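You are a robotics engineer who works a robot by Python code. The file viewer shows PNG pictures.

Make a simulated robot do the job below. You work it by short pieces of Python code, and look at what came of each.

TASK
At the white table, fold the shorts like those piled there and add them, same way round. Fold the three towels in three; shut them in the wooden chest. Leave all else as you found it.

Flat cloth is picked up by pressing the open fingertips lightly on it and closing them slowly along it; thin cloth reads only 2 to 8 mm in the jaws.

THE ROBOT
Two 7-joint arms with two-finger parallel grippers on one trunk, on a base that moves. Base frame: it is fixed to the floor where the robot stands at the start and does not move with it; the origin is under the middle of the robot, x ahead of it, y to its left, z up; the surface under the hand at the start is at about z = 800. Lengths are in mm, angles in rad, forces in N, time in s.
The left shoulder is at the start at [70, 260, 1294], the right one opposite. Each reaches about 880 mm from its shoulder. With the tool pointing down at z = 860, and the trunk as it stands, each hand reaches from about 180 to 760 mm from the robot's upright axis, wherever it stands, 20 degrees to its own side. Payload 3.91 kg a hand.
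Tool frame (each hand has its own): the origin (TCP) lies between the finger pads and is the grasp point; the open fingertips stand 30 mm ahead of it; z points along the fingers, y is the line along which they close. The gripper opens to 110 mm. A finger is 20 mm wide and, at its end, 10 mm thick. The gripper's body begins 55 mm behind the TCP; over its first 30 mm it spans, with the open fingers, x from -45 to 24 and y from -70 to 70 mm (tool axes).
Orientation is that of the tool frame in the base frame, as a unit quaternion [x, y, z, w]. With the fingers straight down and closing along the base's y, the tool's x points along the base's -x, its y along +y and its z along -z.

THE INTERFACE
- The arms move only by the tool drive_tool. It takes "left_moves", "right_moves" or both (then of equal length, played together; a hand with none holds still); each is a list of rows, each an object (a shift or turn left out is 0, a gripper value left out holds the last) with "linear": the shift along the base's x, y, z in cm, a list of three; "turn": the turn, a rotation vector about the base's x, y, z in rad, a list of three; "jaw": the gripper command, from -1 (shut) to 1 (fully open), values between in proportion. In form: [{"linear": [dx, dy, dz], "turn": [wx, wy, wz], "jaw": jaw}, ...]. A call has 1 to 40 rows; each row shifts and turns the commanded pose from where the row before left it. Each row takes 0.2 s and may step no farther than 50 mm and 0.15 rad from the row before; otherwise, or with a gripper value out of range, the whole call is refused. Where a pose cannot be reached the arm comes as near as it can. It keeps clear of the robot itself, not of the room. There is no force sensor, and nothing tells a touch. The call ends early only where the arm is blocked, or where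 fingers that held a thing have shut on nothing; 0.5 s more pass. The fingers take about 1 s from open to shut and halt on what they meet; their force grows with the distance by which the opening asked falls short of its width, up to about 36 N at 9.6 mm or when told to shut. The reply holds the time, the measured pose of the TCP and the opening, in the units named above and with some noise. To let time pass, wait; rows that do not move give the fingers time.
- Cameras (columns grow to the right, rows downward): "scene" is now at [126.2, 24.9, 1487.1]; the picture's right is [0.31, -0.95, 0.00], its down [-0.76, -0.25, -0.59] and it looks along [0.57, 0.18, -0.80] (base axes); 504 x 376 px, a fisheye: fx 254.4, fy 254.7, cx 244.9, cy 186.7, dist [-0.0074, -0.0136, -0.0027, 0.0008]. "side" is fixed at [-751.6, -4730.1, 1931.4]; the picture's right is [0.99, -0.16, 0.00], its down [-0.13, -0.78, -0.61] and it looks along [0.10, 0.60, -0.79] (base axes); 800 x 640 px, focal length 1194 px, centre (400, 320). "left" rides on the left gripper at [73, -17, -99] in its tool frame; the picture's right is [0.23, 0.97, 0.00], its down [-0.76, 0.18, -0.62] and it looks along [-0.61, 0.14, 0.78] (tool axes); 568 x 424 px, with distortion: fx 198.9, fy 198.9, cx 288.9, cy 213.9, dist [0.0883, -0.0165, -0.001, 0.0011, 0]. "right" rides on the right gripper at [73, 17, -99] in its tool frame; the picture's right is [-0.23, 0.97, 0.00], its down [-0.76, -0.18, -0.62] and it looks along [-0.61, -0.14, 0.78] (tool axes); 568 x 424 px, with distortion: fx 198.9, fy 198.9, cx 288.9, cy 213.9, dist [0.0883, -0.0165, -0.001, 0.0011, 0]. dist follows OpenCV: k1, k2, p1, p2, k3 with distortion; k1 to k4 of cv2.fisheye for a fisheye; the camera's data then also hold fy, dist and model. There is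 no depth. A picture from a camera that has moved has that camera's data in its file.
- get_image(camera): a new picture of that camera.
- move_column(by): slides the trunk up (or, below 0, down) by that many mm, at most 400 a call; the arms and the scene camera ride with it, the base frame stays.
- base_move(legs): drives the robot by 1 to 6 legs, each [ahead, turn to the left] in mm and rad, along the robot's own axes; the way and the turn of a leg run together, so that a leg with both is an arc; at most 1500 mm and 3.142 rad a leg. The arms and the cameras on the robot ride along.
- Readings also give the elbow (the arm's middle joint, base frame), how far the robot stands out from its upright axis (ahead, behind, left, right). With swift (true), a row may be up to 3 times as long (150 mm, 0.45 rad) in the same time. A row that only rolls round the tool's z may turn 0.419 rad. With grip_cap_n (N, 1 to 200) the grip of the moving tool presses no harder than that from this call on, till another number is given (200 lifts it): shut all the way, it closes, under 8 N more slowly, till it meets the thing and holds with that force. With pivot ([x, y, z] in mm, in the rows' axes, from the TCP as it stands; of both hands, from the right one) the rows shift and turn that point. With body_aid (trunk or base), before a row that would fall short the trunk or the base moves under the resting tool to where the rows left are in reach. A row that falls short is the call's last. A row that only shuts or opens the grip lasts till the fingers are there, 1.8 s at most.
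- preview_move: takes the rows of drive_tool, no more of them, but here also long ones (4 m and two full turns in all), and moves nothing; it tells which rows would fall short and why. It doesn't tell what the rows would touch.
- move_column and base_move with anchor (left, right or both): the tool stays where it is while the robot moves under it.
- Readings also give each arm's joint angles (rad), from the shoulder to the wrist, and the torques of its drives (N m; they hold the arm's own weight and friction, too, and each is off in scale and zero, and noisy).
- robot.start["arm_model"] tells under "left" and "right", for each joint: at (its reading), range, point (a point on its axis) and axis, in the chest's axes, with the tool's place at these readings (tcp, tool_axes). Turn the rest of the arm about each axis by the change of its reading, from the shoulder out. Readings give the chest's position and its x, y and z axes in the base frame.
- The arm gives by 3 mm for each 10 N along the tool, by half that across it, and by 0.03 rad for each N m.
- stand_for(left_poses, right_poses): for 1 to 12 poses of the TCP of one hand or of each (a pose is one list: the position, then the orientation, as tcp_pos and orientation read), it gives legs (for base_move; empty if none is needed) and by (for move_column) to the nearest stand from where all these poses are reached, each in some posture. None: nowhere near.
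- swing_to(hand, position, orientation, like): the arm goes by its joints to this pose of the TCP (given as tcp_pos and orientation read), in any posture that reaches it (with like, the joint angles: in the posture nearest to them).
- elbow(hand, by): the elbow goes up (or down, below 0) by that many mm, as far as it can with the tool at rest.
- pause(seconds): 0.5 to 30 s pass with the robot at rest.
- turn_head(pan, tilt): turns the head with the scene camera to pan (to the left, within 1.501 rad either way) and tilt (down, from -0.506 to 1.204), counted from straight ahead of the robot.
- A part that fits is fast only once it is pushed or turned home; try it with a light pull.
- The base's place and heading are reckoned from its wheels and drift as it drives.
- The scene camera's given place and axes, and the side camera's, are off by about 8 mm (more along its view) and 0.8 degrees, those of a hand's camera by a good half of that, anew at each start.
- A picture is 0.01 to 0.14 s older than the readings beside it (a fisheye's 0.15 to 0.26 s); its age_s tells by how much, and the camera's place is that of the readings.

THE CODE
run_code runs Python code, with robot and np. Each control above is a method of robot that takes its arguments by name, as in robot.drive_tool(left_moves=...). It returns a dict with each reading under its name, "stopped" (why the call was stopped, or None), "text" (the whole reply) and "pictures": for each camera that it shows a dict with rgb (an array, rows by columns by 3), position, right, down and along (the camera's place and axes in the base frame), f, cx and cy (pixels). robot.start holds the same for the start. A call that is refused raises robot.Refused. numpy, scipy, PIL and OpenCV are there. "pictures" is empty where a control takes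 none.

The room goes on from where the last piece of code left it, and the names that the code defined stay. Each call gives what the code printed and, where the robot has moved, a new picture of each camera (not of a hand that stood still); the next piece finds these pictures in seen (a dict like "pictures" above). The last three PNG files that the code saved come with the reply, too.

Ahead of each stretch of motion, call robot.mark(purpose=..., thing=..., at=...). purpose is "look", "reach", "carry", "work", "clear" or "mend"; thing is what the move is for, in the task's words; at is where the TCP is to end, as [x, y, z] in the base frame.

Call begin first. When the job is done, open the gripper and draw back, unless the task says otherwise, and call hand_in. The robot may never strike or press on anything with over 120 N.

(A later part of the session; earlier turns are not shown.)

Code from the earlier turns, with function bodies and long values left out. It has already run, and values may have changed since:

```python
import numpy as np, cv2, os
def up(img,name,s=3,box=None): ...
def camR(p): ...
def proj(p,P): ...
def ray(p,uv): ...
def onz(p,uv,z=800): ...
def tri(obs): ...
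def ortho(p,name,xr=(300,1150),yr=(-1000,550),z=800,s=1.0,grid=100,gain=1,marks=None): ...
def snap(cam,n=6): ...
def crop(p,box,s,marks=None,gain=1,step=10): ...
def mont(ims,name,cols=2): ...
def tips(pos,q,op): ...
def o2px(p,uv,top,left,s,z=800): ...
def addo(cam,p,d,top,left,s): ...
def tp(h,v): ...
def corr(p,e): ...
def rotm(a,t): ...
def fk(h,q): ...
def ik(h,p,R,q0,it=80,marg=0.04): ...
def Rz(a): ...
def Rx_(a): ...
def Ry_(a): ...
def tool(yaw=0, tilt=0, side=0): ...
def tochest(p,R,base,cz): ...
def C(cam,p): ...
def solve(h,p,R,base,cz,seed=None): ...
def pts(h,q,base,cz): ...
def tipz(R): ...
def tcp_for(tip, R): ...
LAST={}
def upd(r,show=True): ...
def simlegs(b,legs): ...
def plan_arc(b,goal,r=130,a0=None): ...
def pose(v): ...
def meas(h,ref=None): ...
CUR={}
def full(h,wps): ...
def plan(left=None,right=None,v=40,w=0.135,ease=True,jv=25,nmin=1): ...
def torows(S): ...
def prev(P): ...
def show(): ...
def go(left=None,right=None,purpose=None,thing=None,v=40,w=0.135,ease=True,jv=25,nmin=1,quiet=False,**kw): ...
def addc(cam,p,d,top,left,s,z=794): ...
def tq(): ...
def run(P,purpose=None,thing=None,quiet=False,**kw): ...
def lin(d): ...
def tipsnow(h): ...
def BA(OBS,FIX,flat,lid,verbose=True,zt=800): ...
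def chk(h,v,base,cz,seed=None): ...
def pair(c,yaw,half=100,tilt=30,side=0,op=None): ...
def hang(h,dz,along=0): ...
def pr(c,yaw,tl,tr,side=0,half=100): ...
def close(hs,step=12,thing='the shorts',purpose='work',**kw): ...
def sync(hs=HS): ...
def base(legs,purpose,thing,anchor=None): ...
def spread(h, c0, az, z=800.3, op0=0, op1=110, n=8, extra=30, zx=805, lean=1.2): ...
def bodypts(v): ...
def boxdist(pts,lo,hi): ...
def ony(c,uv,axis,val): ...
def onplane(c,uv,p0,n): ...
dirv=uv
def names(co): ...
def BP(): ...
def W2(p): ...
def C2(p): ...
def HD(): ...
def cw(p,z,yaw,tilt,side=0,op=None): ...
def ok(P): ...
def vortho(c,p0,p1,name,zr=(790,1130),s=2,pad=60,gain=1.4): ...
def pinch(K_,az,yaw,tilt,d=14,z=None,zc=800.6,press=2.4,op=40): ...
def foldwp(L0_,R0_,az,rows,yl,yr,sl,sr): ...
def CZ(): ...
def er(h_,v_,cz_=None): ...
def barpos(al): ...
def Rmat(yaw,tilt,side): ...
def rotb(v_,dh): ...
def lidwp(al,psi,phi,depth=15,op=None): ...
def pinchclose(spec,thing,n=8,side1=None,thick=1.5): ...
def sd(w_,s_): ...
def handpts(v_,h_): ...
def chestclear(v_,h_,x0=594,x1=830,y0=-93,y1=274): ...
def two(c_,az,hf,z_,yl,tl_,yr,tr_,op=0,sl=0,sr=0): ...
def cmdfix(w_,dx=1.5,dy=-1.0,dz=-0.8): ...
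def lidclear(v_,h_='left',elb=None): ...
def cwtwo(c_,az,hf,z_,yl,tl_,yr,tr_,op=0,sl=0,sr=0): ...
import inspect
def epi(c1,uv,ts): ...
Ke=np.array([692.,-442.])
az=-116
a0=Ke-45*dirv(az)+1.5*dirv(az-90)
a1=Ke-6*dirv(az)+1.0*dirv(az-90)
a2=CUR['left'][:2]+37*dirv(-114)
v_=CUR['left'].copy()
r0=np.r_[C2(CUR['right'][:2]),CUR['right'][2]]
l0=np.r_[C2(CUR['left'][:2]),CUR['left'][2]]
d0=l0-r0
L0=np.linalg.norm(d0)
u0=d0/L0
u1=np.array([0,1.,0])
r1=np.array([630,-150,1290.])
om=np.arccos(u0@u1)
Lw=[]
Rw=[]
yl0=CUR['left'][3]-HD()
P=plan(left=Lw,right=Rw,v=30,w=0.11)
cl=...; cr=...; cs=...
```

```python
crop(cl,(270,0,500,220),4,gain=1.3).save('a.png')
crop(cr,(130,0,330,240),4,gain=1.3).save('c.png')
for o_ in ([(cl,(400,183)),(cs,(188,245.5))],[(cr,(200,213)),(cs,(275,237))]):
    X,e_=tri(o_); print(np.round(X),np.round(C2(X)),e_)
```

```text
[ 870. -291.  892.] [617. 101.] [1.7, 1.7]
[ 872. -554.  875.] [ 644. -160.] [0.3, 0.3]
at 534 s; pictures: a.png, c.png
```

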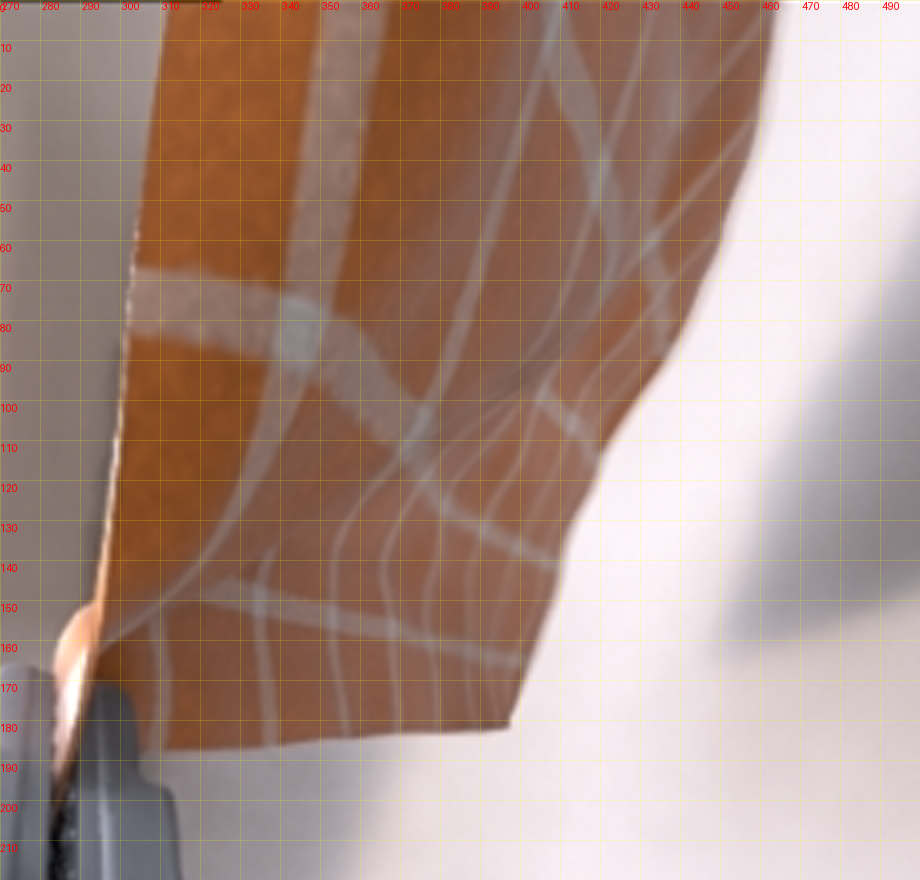

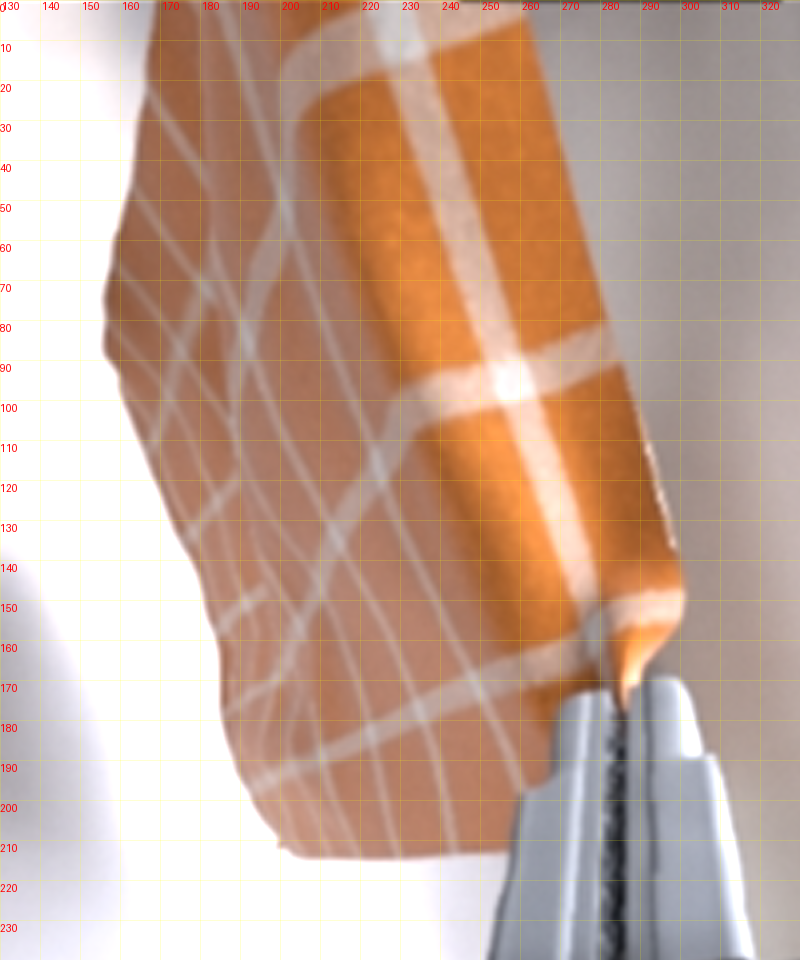

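```python
print(tri([(cl,(396,182)),(cs,(188,245.5))]))
print([np.round(C2(onz(cs,uv,800)[0])) for uv in [(200,368),(250,360),(300,350)]])
wp=[(700,1281,44),(760,1252,46),(722,1195,44),(620,1092,36),(520,992,20),(426,908,2)]
off=[(0,-8),(0,-11),(2,-11),(6,-9),(9,-6),(11,-2)]
Lw=[cw((x_+o_[0],74),z_+o_[1],-90,14,s_,0) for (x_,z_,s_),o_ in zip(wp,off)]
Rw=[cw((x_,-150),z_,90,t_,-s_,0) for (x_,z_,s_),t_ in zip(wp,(33,33,34,35,36,36))]
P=plan(left=Lw,right=Rw,v=30,w=0.11)
if ok(P):
    run(P,'work','orange towel (lay it on the table)')
    cl=C('left',snap('left')); cs=C('scene',snap('scene')); cr=C('right',snap('right'))
    ortho(cs,'a.png',xr=(550,1100),yr=(-700,-150),z=801,s=1.7,grid=50,gain=1.1)
```

```text
(array([ 880.17813408, -289.60743499,  880.4462759 ]), [1.9, 1.9])
[array([277.,  81.]), array([293., -46.]), array([ 302., -177.])]
23 rows; every row is in reach
t 538.8 23 rows cz 1249.7
  left tip [688.5, -299.9, 906.0, -95.3, 14.3, 2.1, 1.8] err [0.0, 1.1, 0.0, 0.1, 0.3, 0.1] q [1.76, 0.31, -2.09, 2.07, -0.84, -0.11, -1.47] elb [713.0, -22.0, 1305.0]
  right tip [655.5, -523.2, 909.0, 84.6, 36.0, -1.9, 2.1] err [-0.8, -0.3, 1.0, 0.0, -0.0, 0.1] q [1.67, 0.83, -2.15, 2.14, -0.5, -0.01, -1.98] elb [539.0, -882.0, 1259.0]
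at 539 s; pictures: scene, right, left, side, a.png
```

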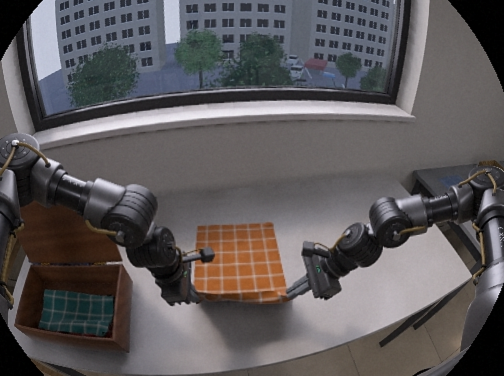

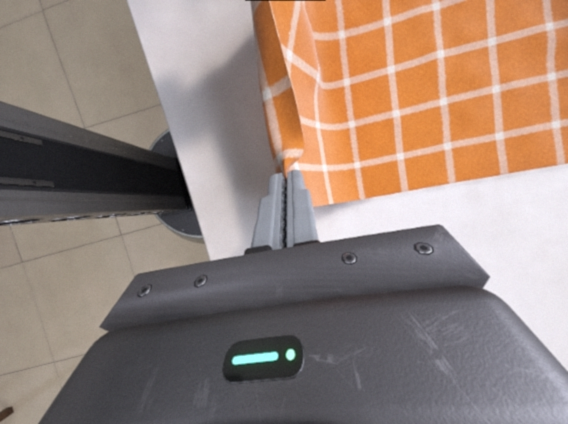

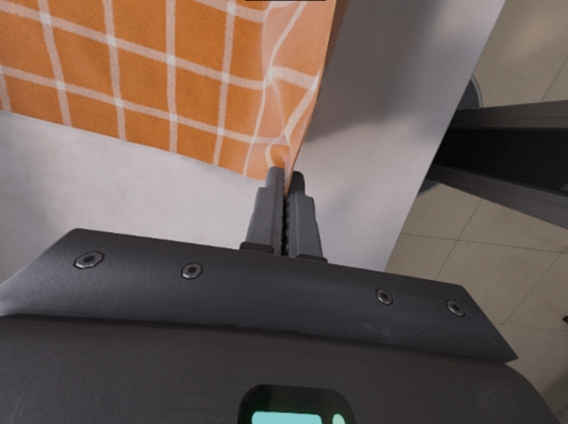

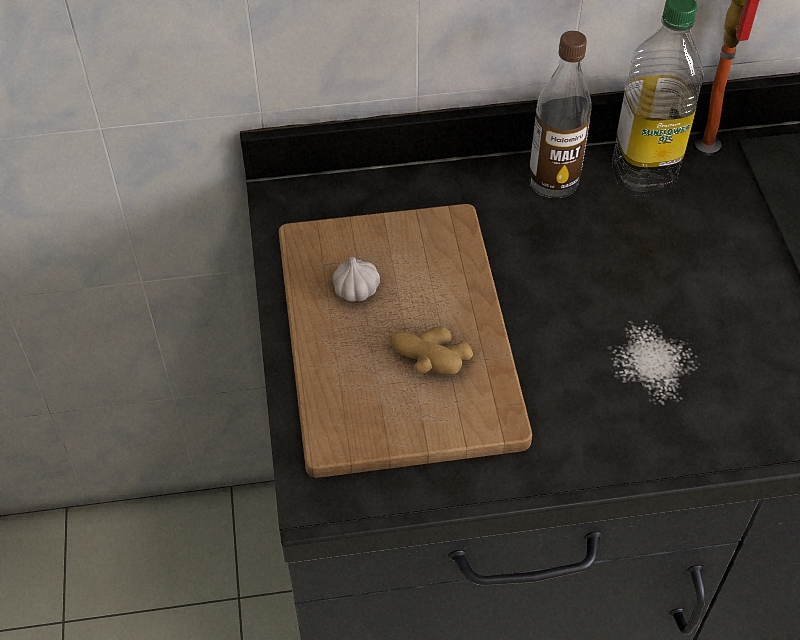

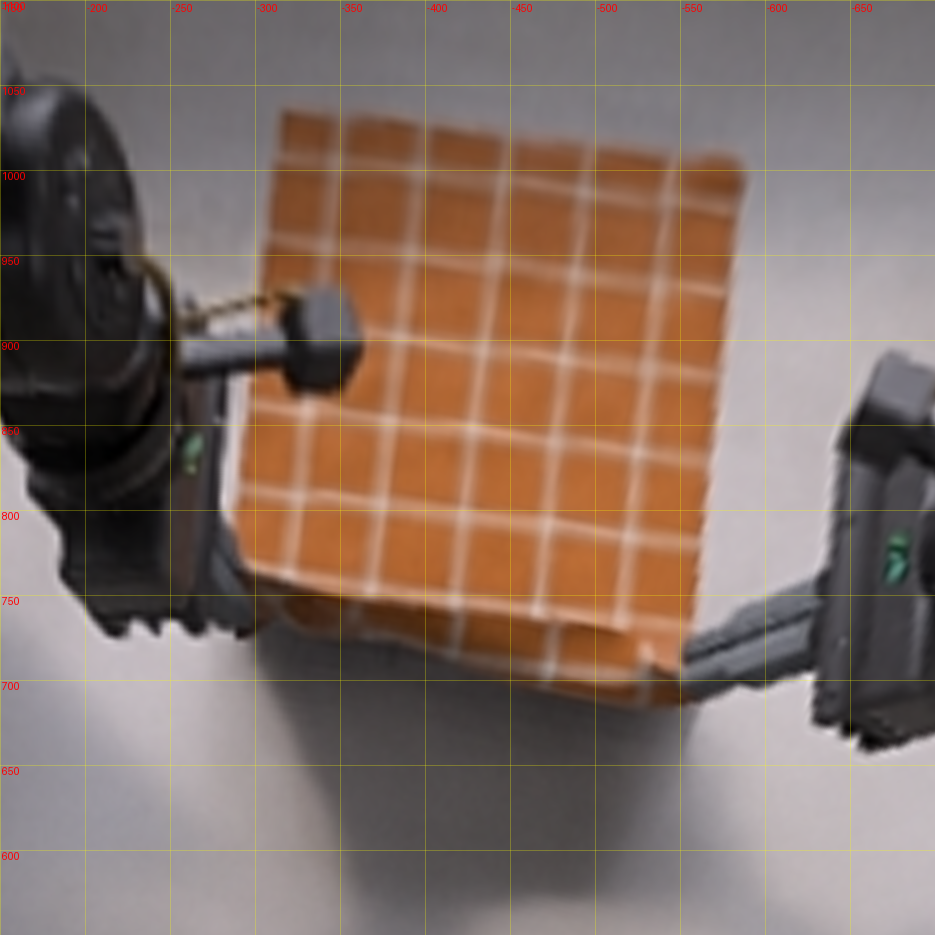

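```python
print(np.round(C2((1036,-316))),np.round(C2((1007,-588))))
Lw=[cw((500,75),906,-90,16,-8,0),cw((563,75),870,-90,20,-18,0),cw((610,75),817,-91,24,-24,0)]
Rw=[cw((497,-152),915,90,37,8,0),cw((568,-153),876,90,39,17,0),cw((619,-154),818,90,41,22,0)]
P=plan(left=Lw,right=Rw,v=24,w=0.11)
print([lidclear(np.array(w_,float),'left') for w_ in Lw])
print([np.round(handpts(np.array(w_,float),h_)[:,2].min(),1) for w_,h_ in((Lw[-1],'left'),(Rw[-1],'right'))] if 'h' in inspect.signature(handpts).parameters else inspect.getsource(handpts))
if ok(P):
    run(P,'work','orange towel (first fold)')
    cl=C('left',snap('left')); cs=C('scene',snap('scene')); cr=C('right',snap('right'))
    ortho(cs,'a.png',xr=(650,1100),yr=(-650,-200),z=803,s=2,grid=50,gain=1.1)
    ortho(cl,'b.png',xr=(650,1100),yr=(-650,-200),z=803,s=2,grid=50,gain=1.1)
    ortho(cr,'c.png',xr=(650,1100),yr=(-650,-200),z=803,s=2,grid=50,gain=1.1)
```

```text
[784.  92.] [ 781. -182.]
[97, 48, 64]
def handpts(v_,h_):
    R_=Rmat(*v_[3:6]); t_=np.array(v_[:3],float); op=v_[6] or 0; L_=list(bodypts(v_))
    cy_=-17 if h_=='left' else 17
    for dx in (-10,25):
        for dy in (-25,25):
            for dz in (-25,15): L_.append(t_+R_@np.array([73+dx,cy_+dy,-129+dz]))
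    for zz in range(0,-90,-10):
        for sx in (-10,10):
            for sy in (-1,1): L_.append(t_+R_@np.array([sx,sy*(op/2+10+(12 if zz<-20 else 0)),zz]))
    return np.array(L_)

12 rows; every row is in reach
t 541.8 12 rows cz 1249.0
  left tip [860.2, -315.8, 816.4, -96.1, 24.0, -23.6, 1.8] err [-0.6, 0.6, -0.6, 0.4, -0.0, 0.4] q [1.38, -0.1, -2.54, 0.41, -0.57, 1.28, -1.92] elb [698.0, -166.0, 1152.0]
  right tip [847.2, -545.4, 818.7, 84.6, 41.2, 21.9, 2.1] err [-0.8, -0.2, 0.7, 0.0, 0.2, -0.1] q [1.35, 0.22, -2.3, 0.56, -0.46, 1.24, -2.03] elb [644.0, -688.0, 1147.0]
at 542 s; pictures: scene, right, left, side, a.png, b.png, c.png
```

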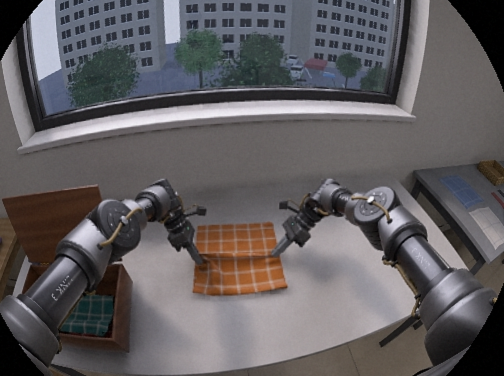

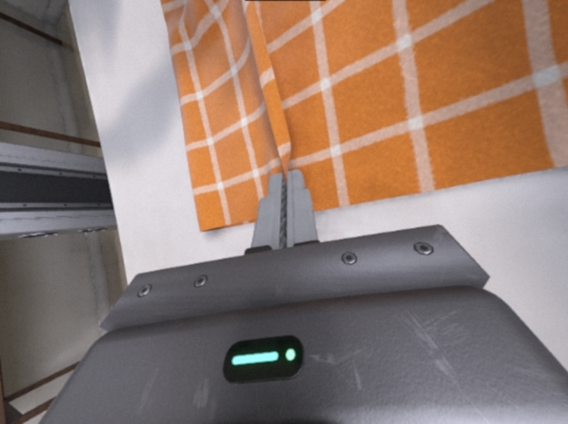

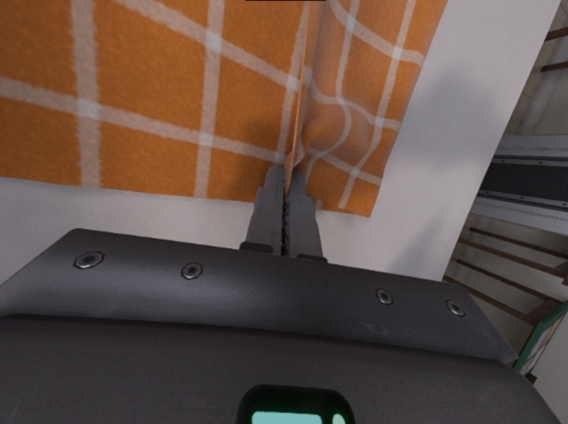

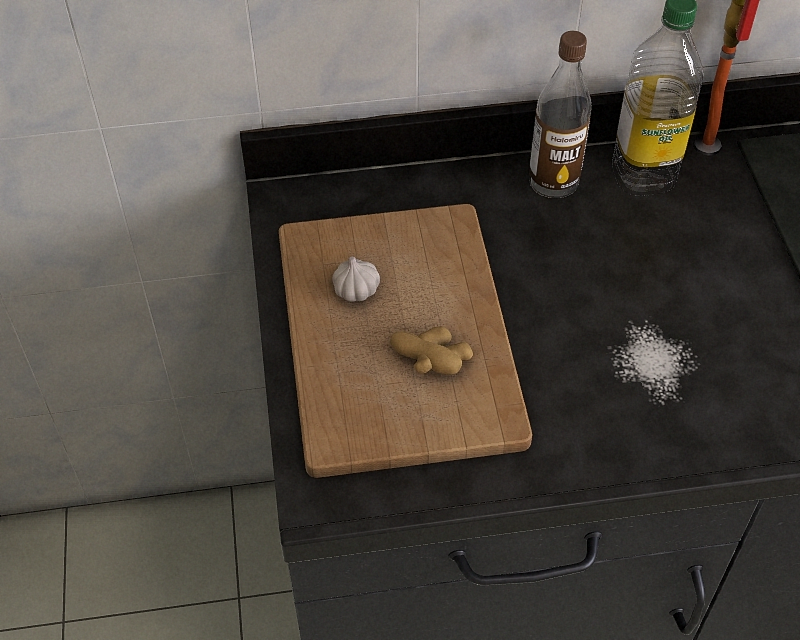

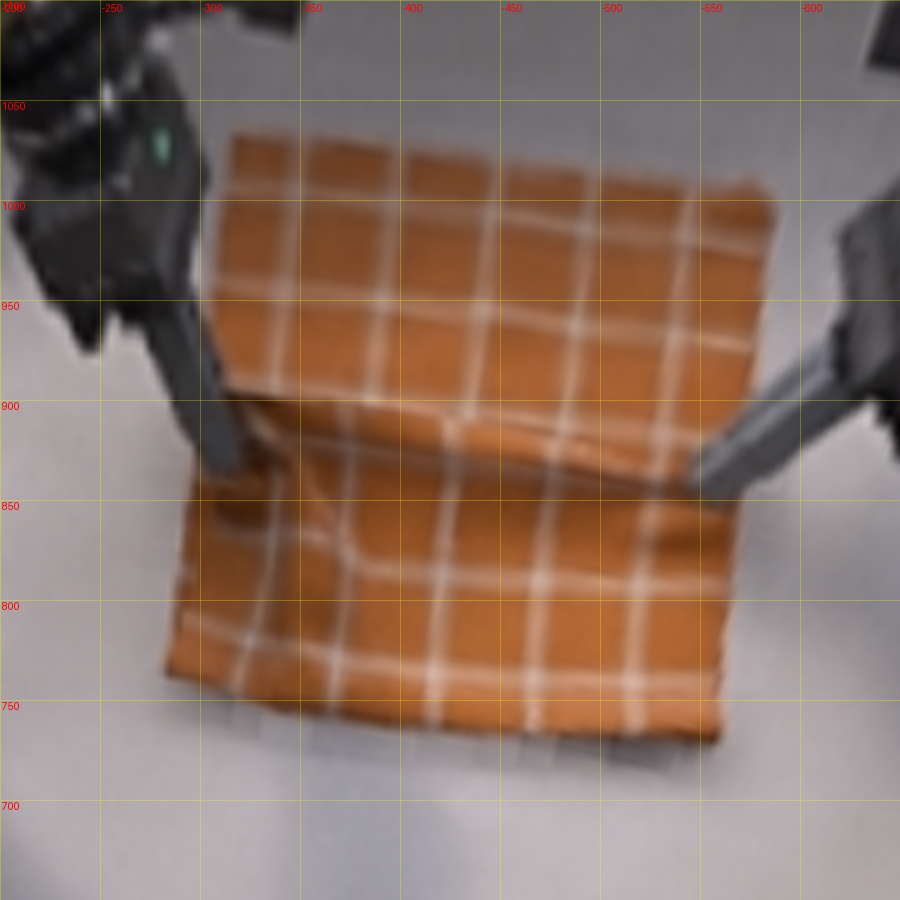

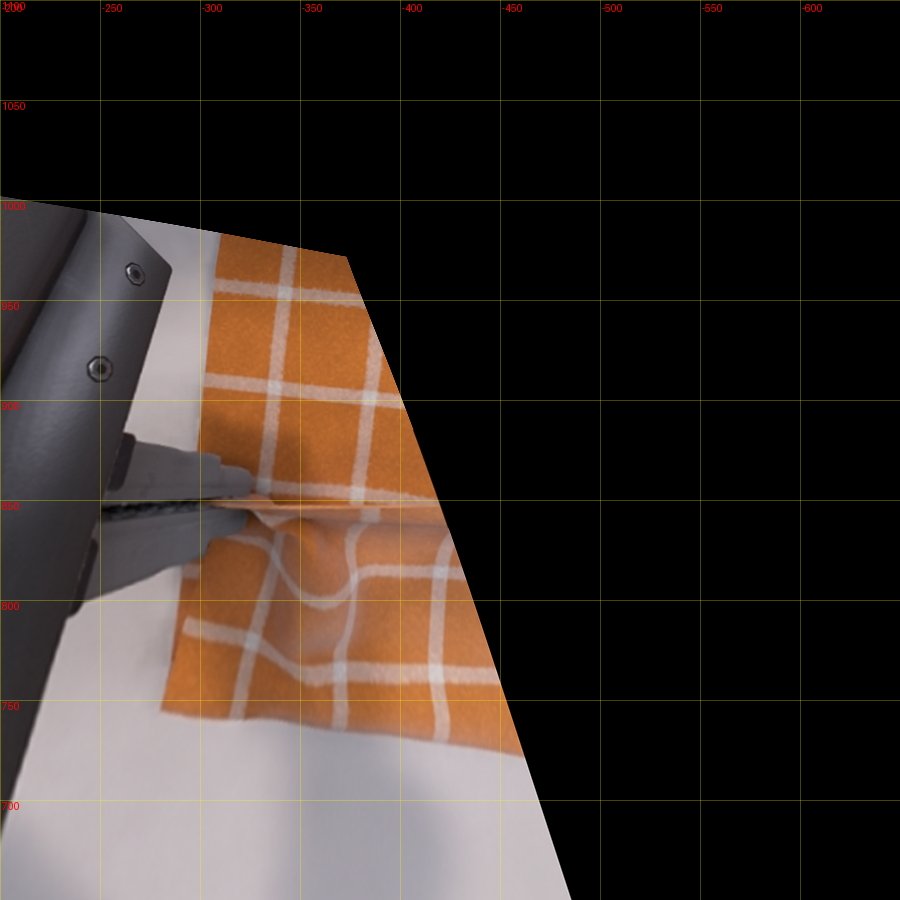

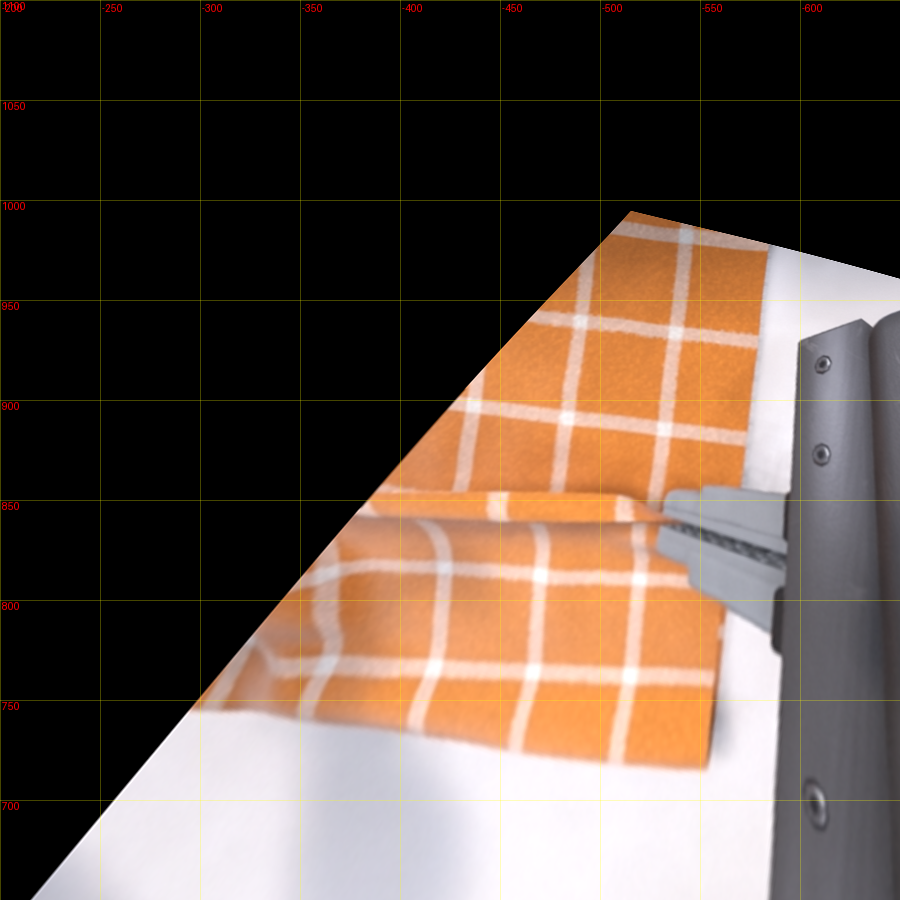

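```python
KL=np.array([1036,-316.]); KR=np.array([1007,-588.])
gL=sd(pinch(KL,-141.5,-51.5,23,d=18,op=48),-1.3); gR=sd(pinch(KR,128.5,38.5,23,d=18,op=48),1.3)
print(np.round(gL,1),np.round(gR,1),er('left',gL),er('right',gR),lidclear(np.array(gL),'left'))
def up_(w_,dz,back=0):
    w_=np.array(w_,float); R_=Rmat(*w_[3:6]); w_[:3]-=back*R_[:,2]; w_[2]+=dz; return tuple(w_)
hL=up_(gL,20,25); hR=up_(gR,20,25)
S1={'left':[cw((614,75),817,-91,24,-21,14),cw((620,75),817,-91,24,-18,22),cw((631,75),816,-91,24,-13,26),cw((643,76),816,-91,24,-8,30)],
    'right':[cw((623,-154),818,90,41,19,14),cw((629,-154),818,90,40,16,22),cw((640,-154),817,90,39,12,26),cw((652,-155),817,90,38,8,30)]}
P1=lin(S1); 
if ok(P1):
    run(P1,'clear','orange towel (first fold)',quiet=True)
    P=plan(left=[cw((668,77),846,-84,24,-2,34),hL],right=[cw((676,-157),848,82,34,3,34),hR],v=30,w=0.125)
    print([lidclear(w_,'left') for w_ in P['left']])
    if ok(P):
        run(P,'reach','orange towel (far corners)')
        cl=C('left',snap('left')); cs=C('scene',snap('scene')); cr=C('right',snap('right'))
        ortho(cs,'a.png',xr=(650,1100),yr=(-650,-200),z=803,s=2,grid=50,gain=1.1)
        ortho(cl,'b.png',xr=(940,1090),yr=(-410,-260),z=801,s=5,grid=10,gain=1.1)
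        ortho(cr,'c.png',xr=(910,1060),yr=(-640,-490),z=801,s=5,grid=10,gain=1.1)
```

```text
[1026.2 -332.6  802.1  -51.5   23.    -1.3   48. ] [1001.2 -569.6  802.1   38.5   23.     1.3   48. ] 13 1 74
4 rows; every row is in reach
[38, 33, 30, 32, 35, 41, 49, 61, 72, 73]
9 rows; every row is in reach
t 545.7 9 rows cz 1249.5
  left tip [1021.0, -324.2, 844.9, -51.5, 23.2, -1.3, 47.9] err [0.4, 0.5, -0.2, 0.0, 0.2, 0.0] q [1.37, -0.16, -2.51, 0.21, -0.46, 0.78, -1.26] elb [691.0, -189.0, 1152.0]
  right tip [992.9, -576.2, 845.8, 38.7, 22.7, 1.4, 48.3] err [-1.0, -0.1, 0.7, 0.2, -0.3, 0.1] q [1.44, 0.08, -2.2, 0.44, -0.68, 0.58, -1.58] elb [662.0, -635.0, 1181.0]
at 546 s; pictures: scene, right, left, side, a.png, b.png, c.png
```

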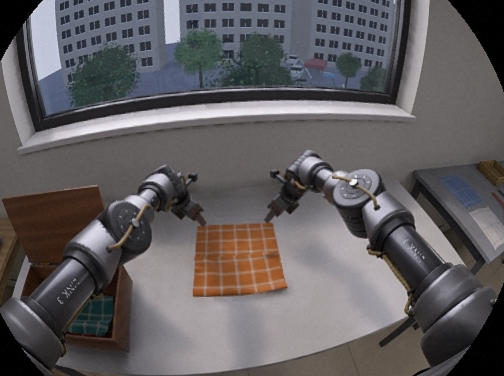

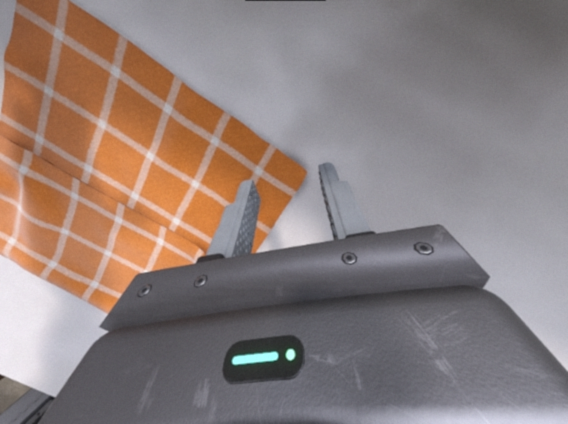

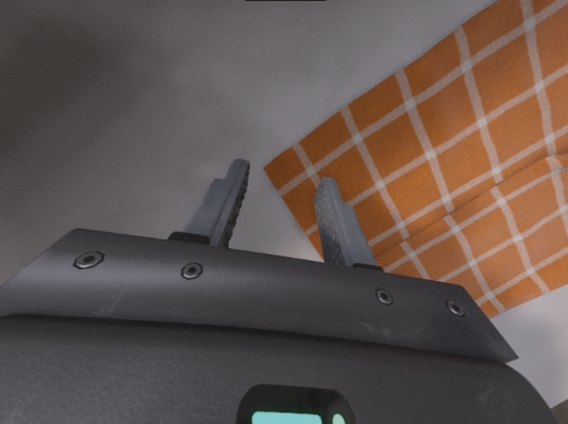

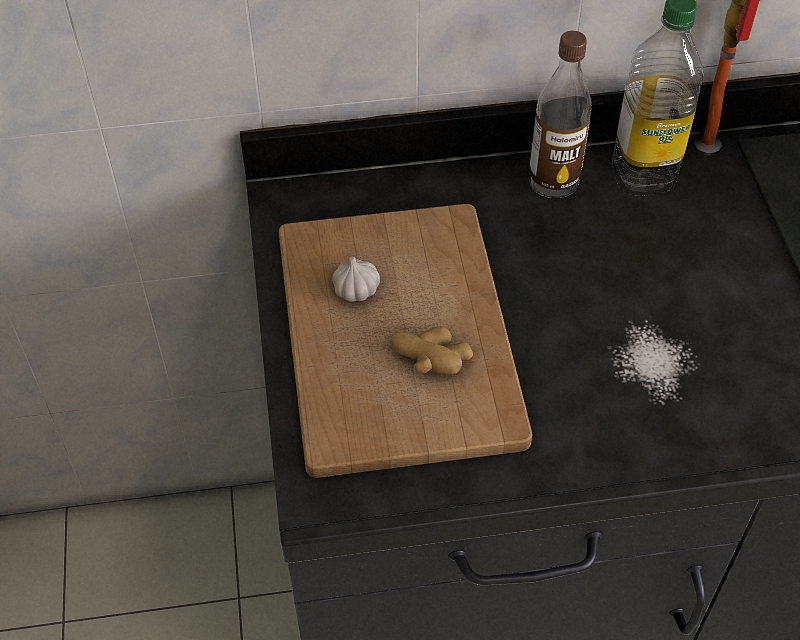

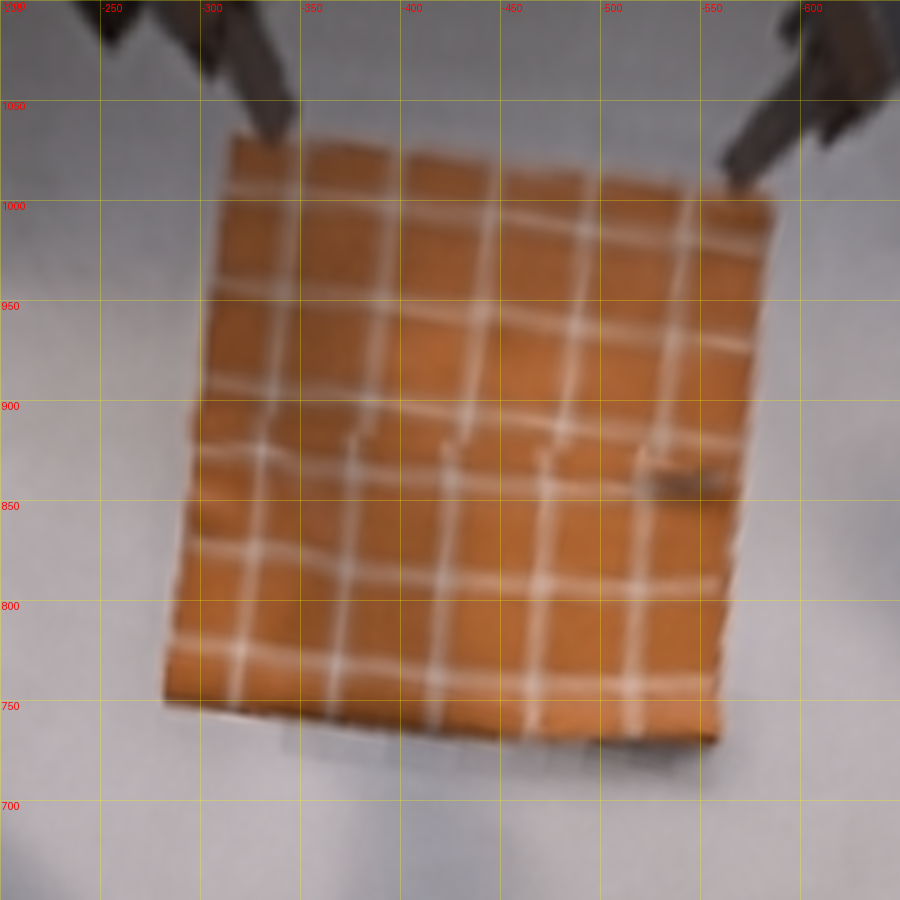

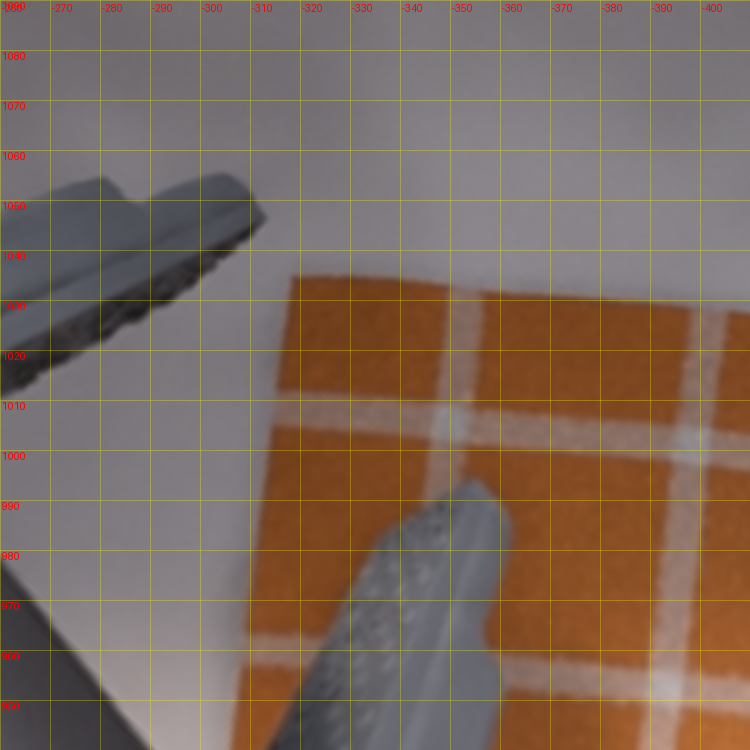

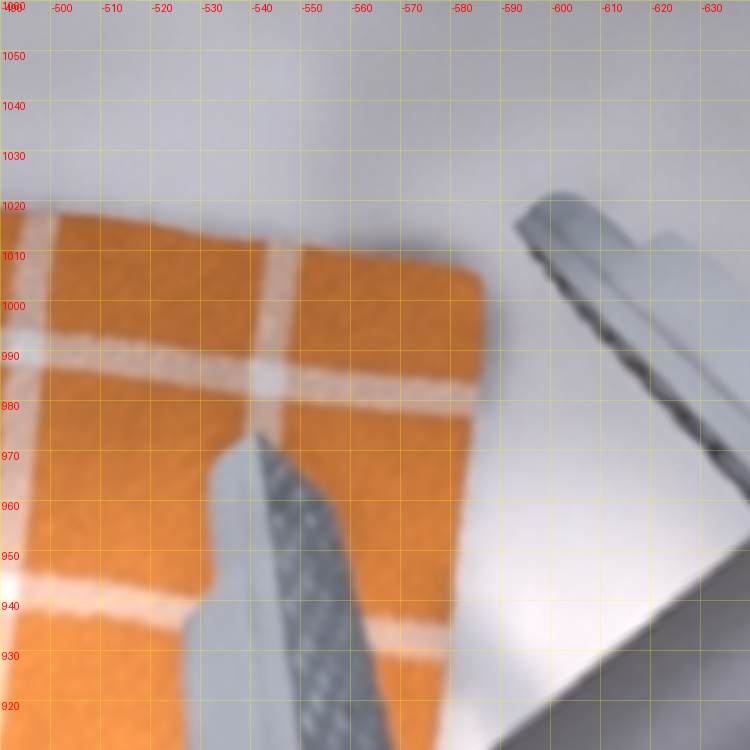

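```python
KL=np.array([1035,-318.]); KR=np.array([1006,-587.])
gL=sd(pinch(KL,-141.5,-51.5,23,d=18,op=48),-1.3); gR=sd(pinch(KR,128.5,38.5,23,d=18,op=48),1.3)
for cz_ in (1249,1235,1220,1205):
    print(cz_,chk('left',np.array(gL),tuple(BP()),cz_,seed=np.array(LAST['left_joint angles'])),chk('right',np.array(gR),tuple(BP()),cz_,seed=np.array(LAST['right_joint angles'])))
print(ok(plan(left=[gL],right=[gR],v=15)))
crop(cr,(90,170,260,310),5,gain=1.0).save('a.png')
crop(cs,(240,230,310,300),10,gain=1.2).save('b.png')
crop(cl,(440,90,568,240),6,gain=1.3).save('c.png')
```

```text
1249 (13, [1.1, -0.2, 0.22, 0.25, -0.0, -1.03, 2.38], [677.0, -182.0, 1106.0]) (0, [1.11, -0.11, 0.38, 0.25, 0.13, -1.07, 2.12], [643.0, -604.0, 1107.0])
1235 (8, [1.12, -0.2, 0.22, 0.25, -0.0, -1.06, 2.38], [680.0, -183.0, 1099.0]) (0, [1.34, -0.02, -2.5, 0.25, -0.4, 0.76, -1.3], [655.0, -608.0, 1126.0])
1220 (4, [1.14, -0.2, 0.22, 0.25, -0.0, -1.09, 2.39], [683.0, -184.0, 1091.0]) (0, [1.37, -0.02, -2.37, 0.25, -0.55, 0.73, -1.46], [658.0, -606.0, 1123.0])
1205 (0, [1.16, -0.22, 0.26, 0.25, 0.08, -1.11, 2.32], [685.0, -188.0, 1085.0]) (0, [1.41, 0.01, -2.27, 0.33, -0.64, 0.66, -1.54], [662.0, -616.0, 1126.0])
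5 rows; left hand would fall short: row 2, 3, 4 (row 2: joint 3 at its end (1 is at the shoulder); short by 13.0 mm and 0.0 rad; the last pose is in reach with the trunk moved by -50.0 mm; with body_aid the robot looks for a place from which the rows are in reach)
left hand would fall short: row 2, 3, 4 (row 2: joint 3 at its end (1 is at the shoulder); short by 13.0 mm and 0.0 rad; the last pose is in reach with the trunk moved by -50.0 mm; with body_aid the robot looks for a place from which the rows are in reach)
False
at 546 s; pictures: scene, side, a.png, b.png, c.png
```

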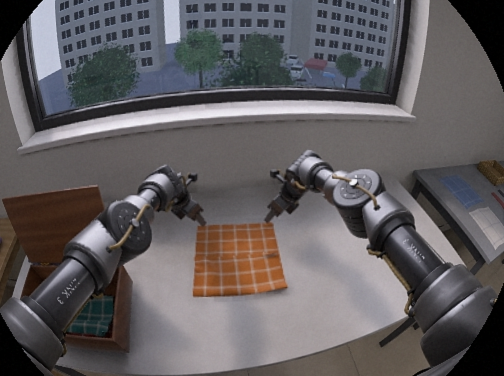

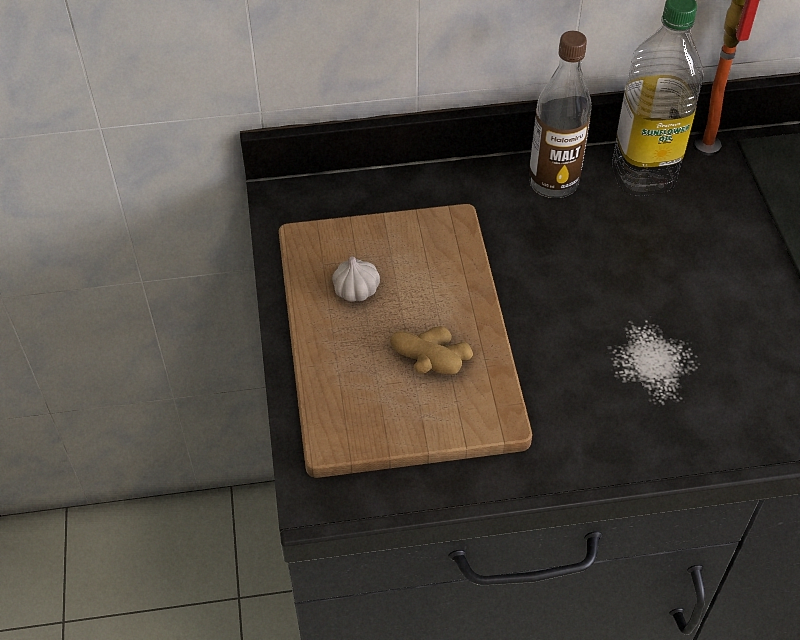

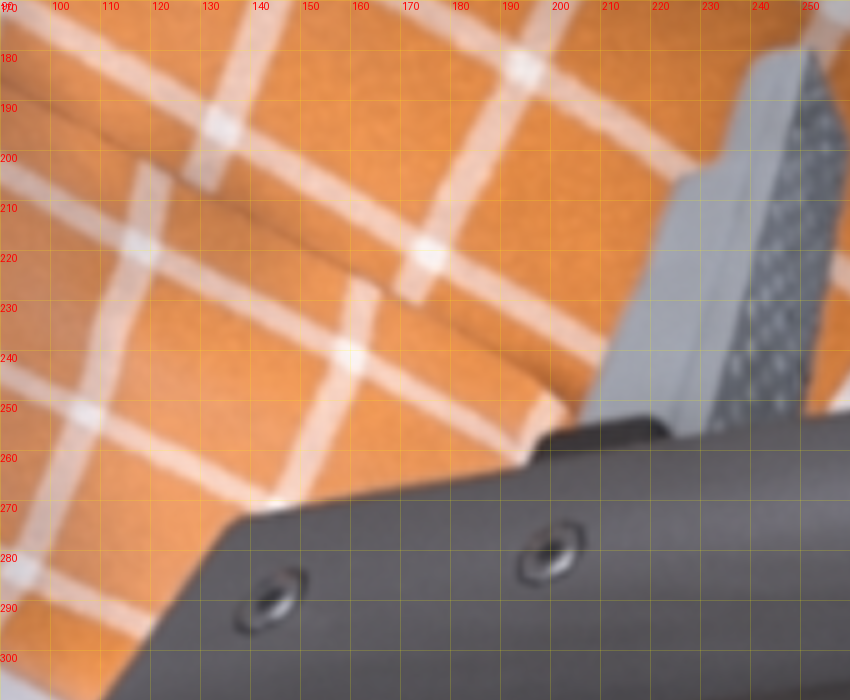

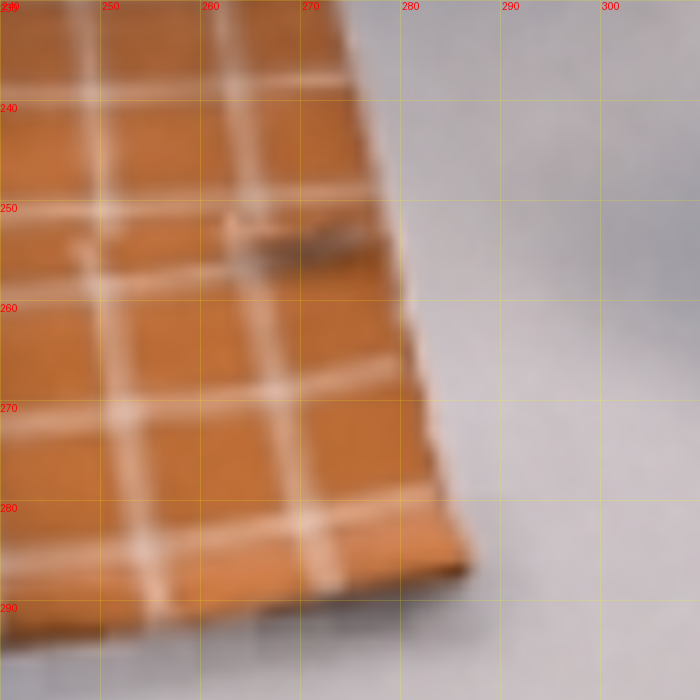

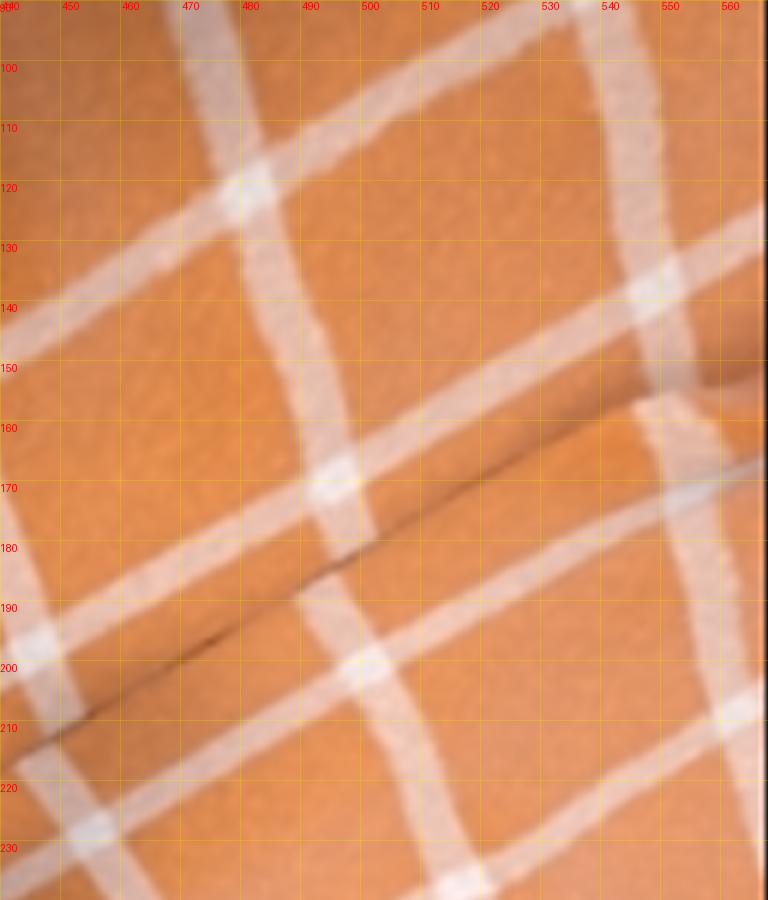

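```python
base([[45,0]],'reach','orange towel (far corners)',anchor='both')
show()
cl=C('left',snap('left')); cs=C('scene',snap('scene')); cr=C('right',snap('right'))
ortho(cl,'b.png',xr=(940,1090),yr=(-410,-260),z=801,s=5,grid=10,gain=1.1)
ortho(cr,'c.png',xr=(910,1060),yr=(-640,-490),z=801,s=5,grid=10,gain=1.1)
print(ok(plan(left=[gL],right=[gR],v=15)))
```

```text
t 547.4 base [276.7, -328.7, -0.095] stopped None ['cut short: leg 1']
  left tip [1021.6, -324.0, 844.8, -51.4, 23.2, -1.1, 47.9] err [0.0, 0.0, 0.0, 0.0, 0.0, 0.0] q [1.35, -0.18, -1.73, 0.03, -1.0, 0.33, -2.05] elb [717.0, -212.0, 1166.0]
  right tip [994.3, -575.7, 845.5, 38.8, 22.9, 1.5, 48.3] err [0.0, 0.0, 0.0, 0.0, 0.0, 0.0] q [1.48, 0.23, -2.05, 0.79, -0.72, 0.33, -1.57] elb [684.0, -694.0, 1202.0]
5 rows; every row is in reach
True
at 547 s; pictures: scene, side, b.png, c.png
```

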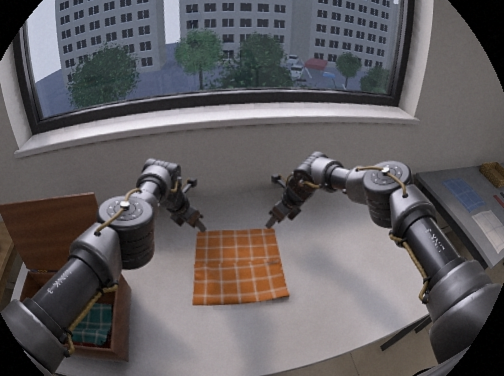

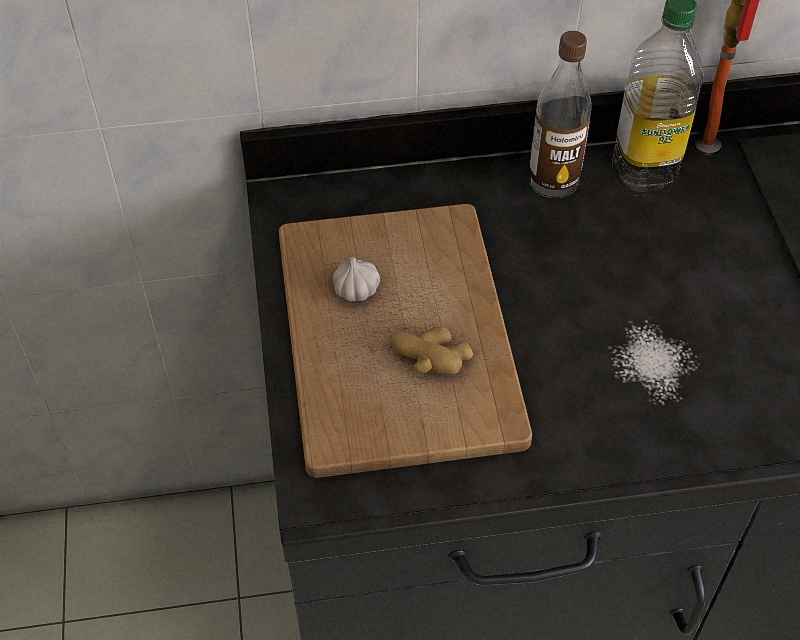

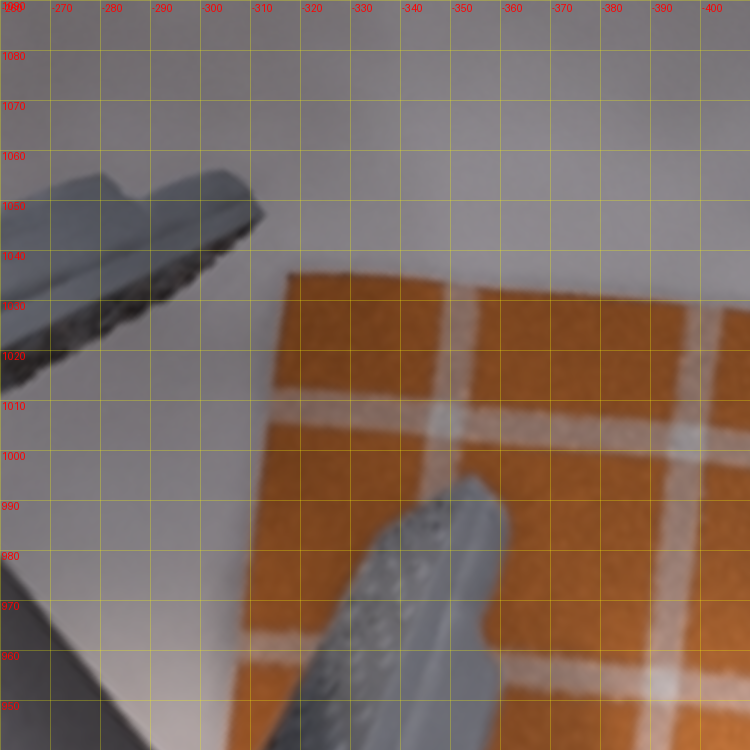

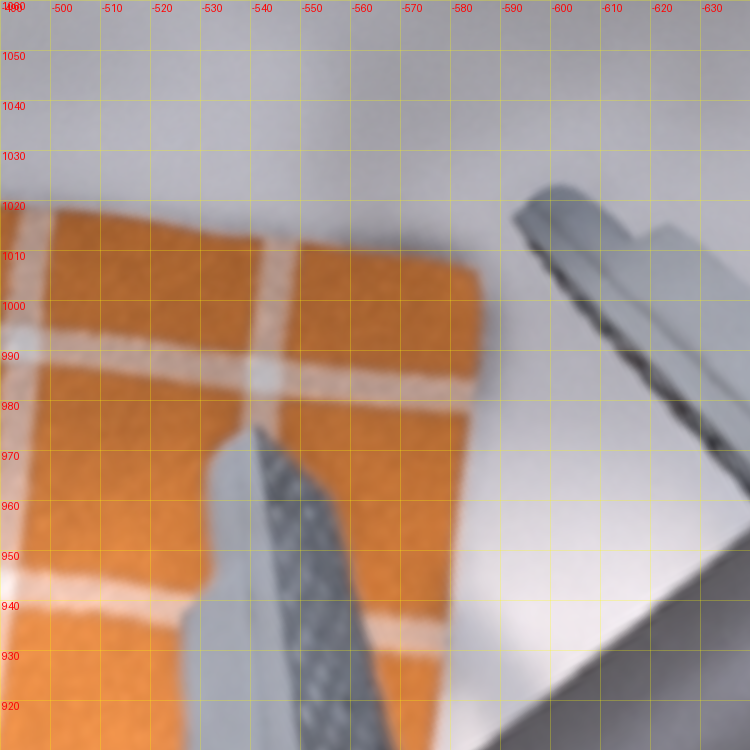

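```python
KL=np.array([1035.5,-317.5]); KR=np.array([1007,-587.])
gL=sd(pinch(KL,-141.5,-51.5,23,d=18,op=48),-1.3); gR=sd(pinch(KR,128.5,38.5,23,d=18,op=48),1.3)
pL=np.array(gL[:2])+22.5*dirv(-141.5); pR=np.array(gR[:2])+22.5*dirv(128.5)
c0=(pL+pR)/2; hf0=np.linalg.norm(pL-pR)/2; print(pL,pR,c0,hf0)
u_=dirv(-6.5)
def f2(s_,hf,z_,yl,tl_,sl,yr,tr_,sr,op=0): return two(c0-s_*u_,83.5,hf,z_,yl,tl_,yr,tr_,op,sl,sr)
W=[f2(3,hf0,832,-56,23,0,43,24,0),f2(42,108.5,884,-74,27,14,66,31,-12),f2(100,110,908,-88,36,26,86,40,-22),f2(163,112,872,-96,40,25,100,45,-20),f2(232,113,824,-98,38,22,100,44,-18)]
P=plan(left=[gL,(*pL,*gL[2:6],0)]+[w_[0] for w_ in W],right=[gR,(*pR,*gR[2:6],0)]+[w_[1] for w_ in W],v=26,w=0.12)
print(ok(P),[lidclear(w_,'left') for w_ in P['left']])
```

```text
[1008.12761111 -348.14690219] [ 987.22321662 -550.98112819] [ 997.67541386 -449.56401519] 101.95429974468261
21 rows; every row is in reach
True [44, 50, 67, 75, 71, 64, 57, 49, 44, 40, 39, 38, 40, 40, 40, 39, 39, 46, 56, 68, 78, 83]
at 547 s; pictures: scene, side
```

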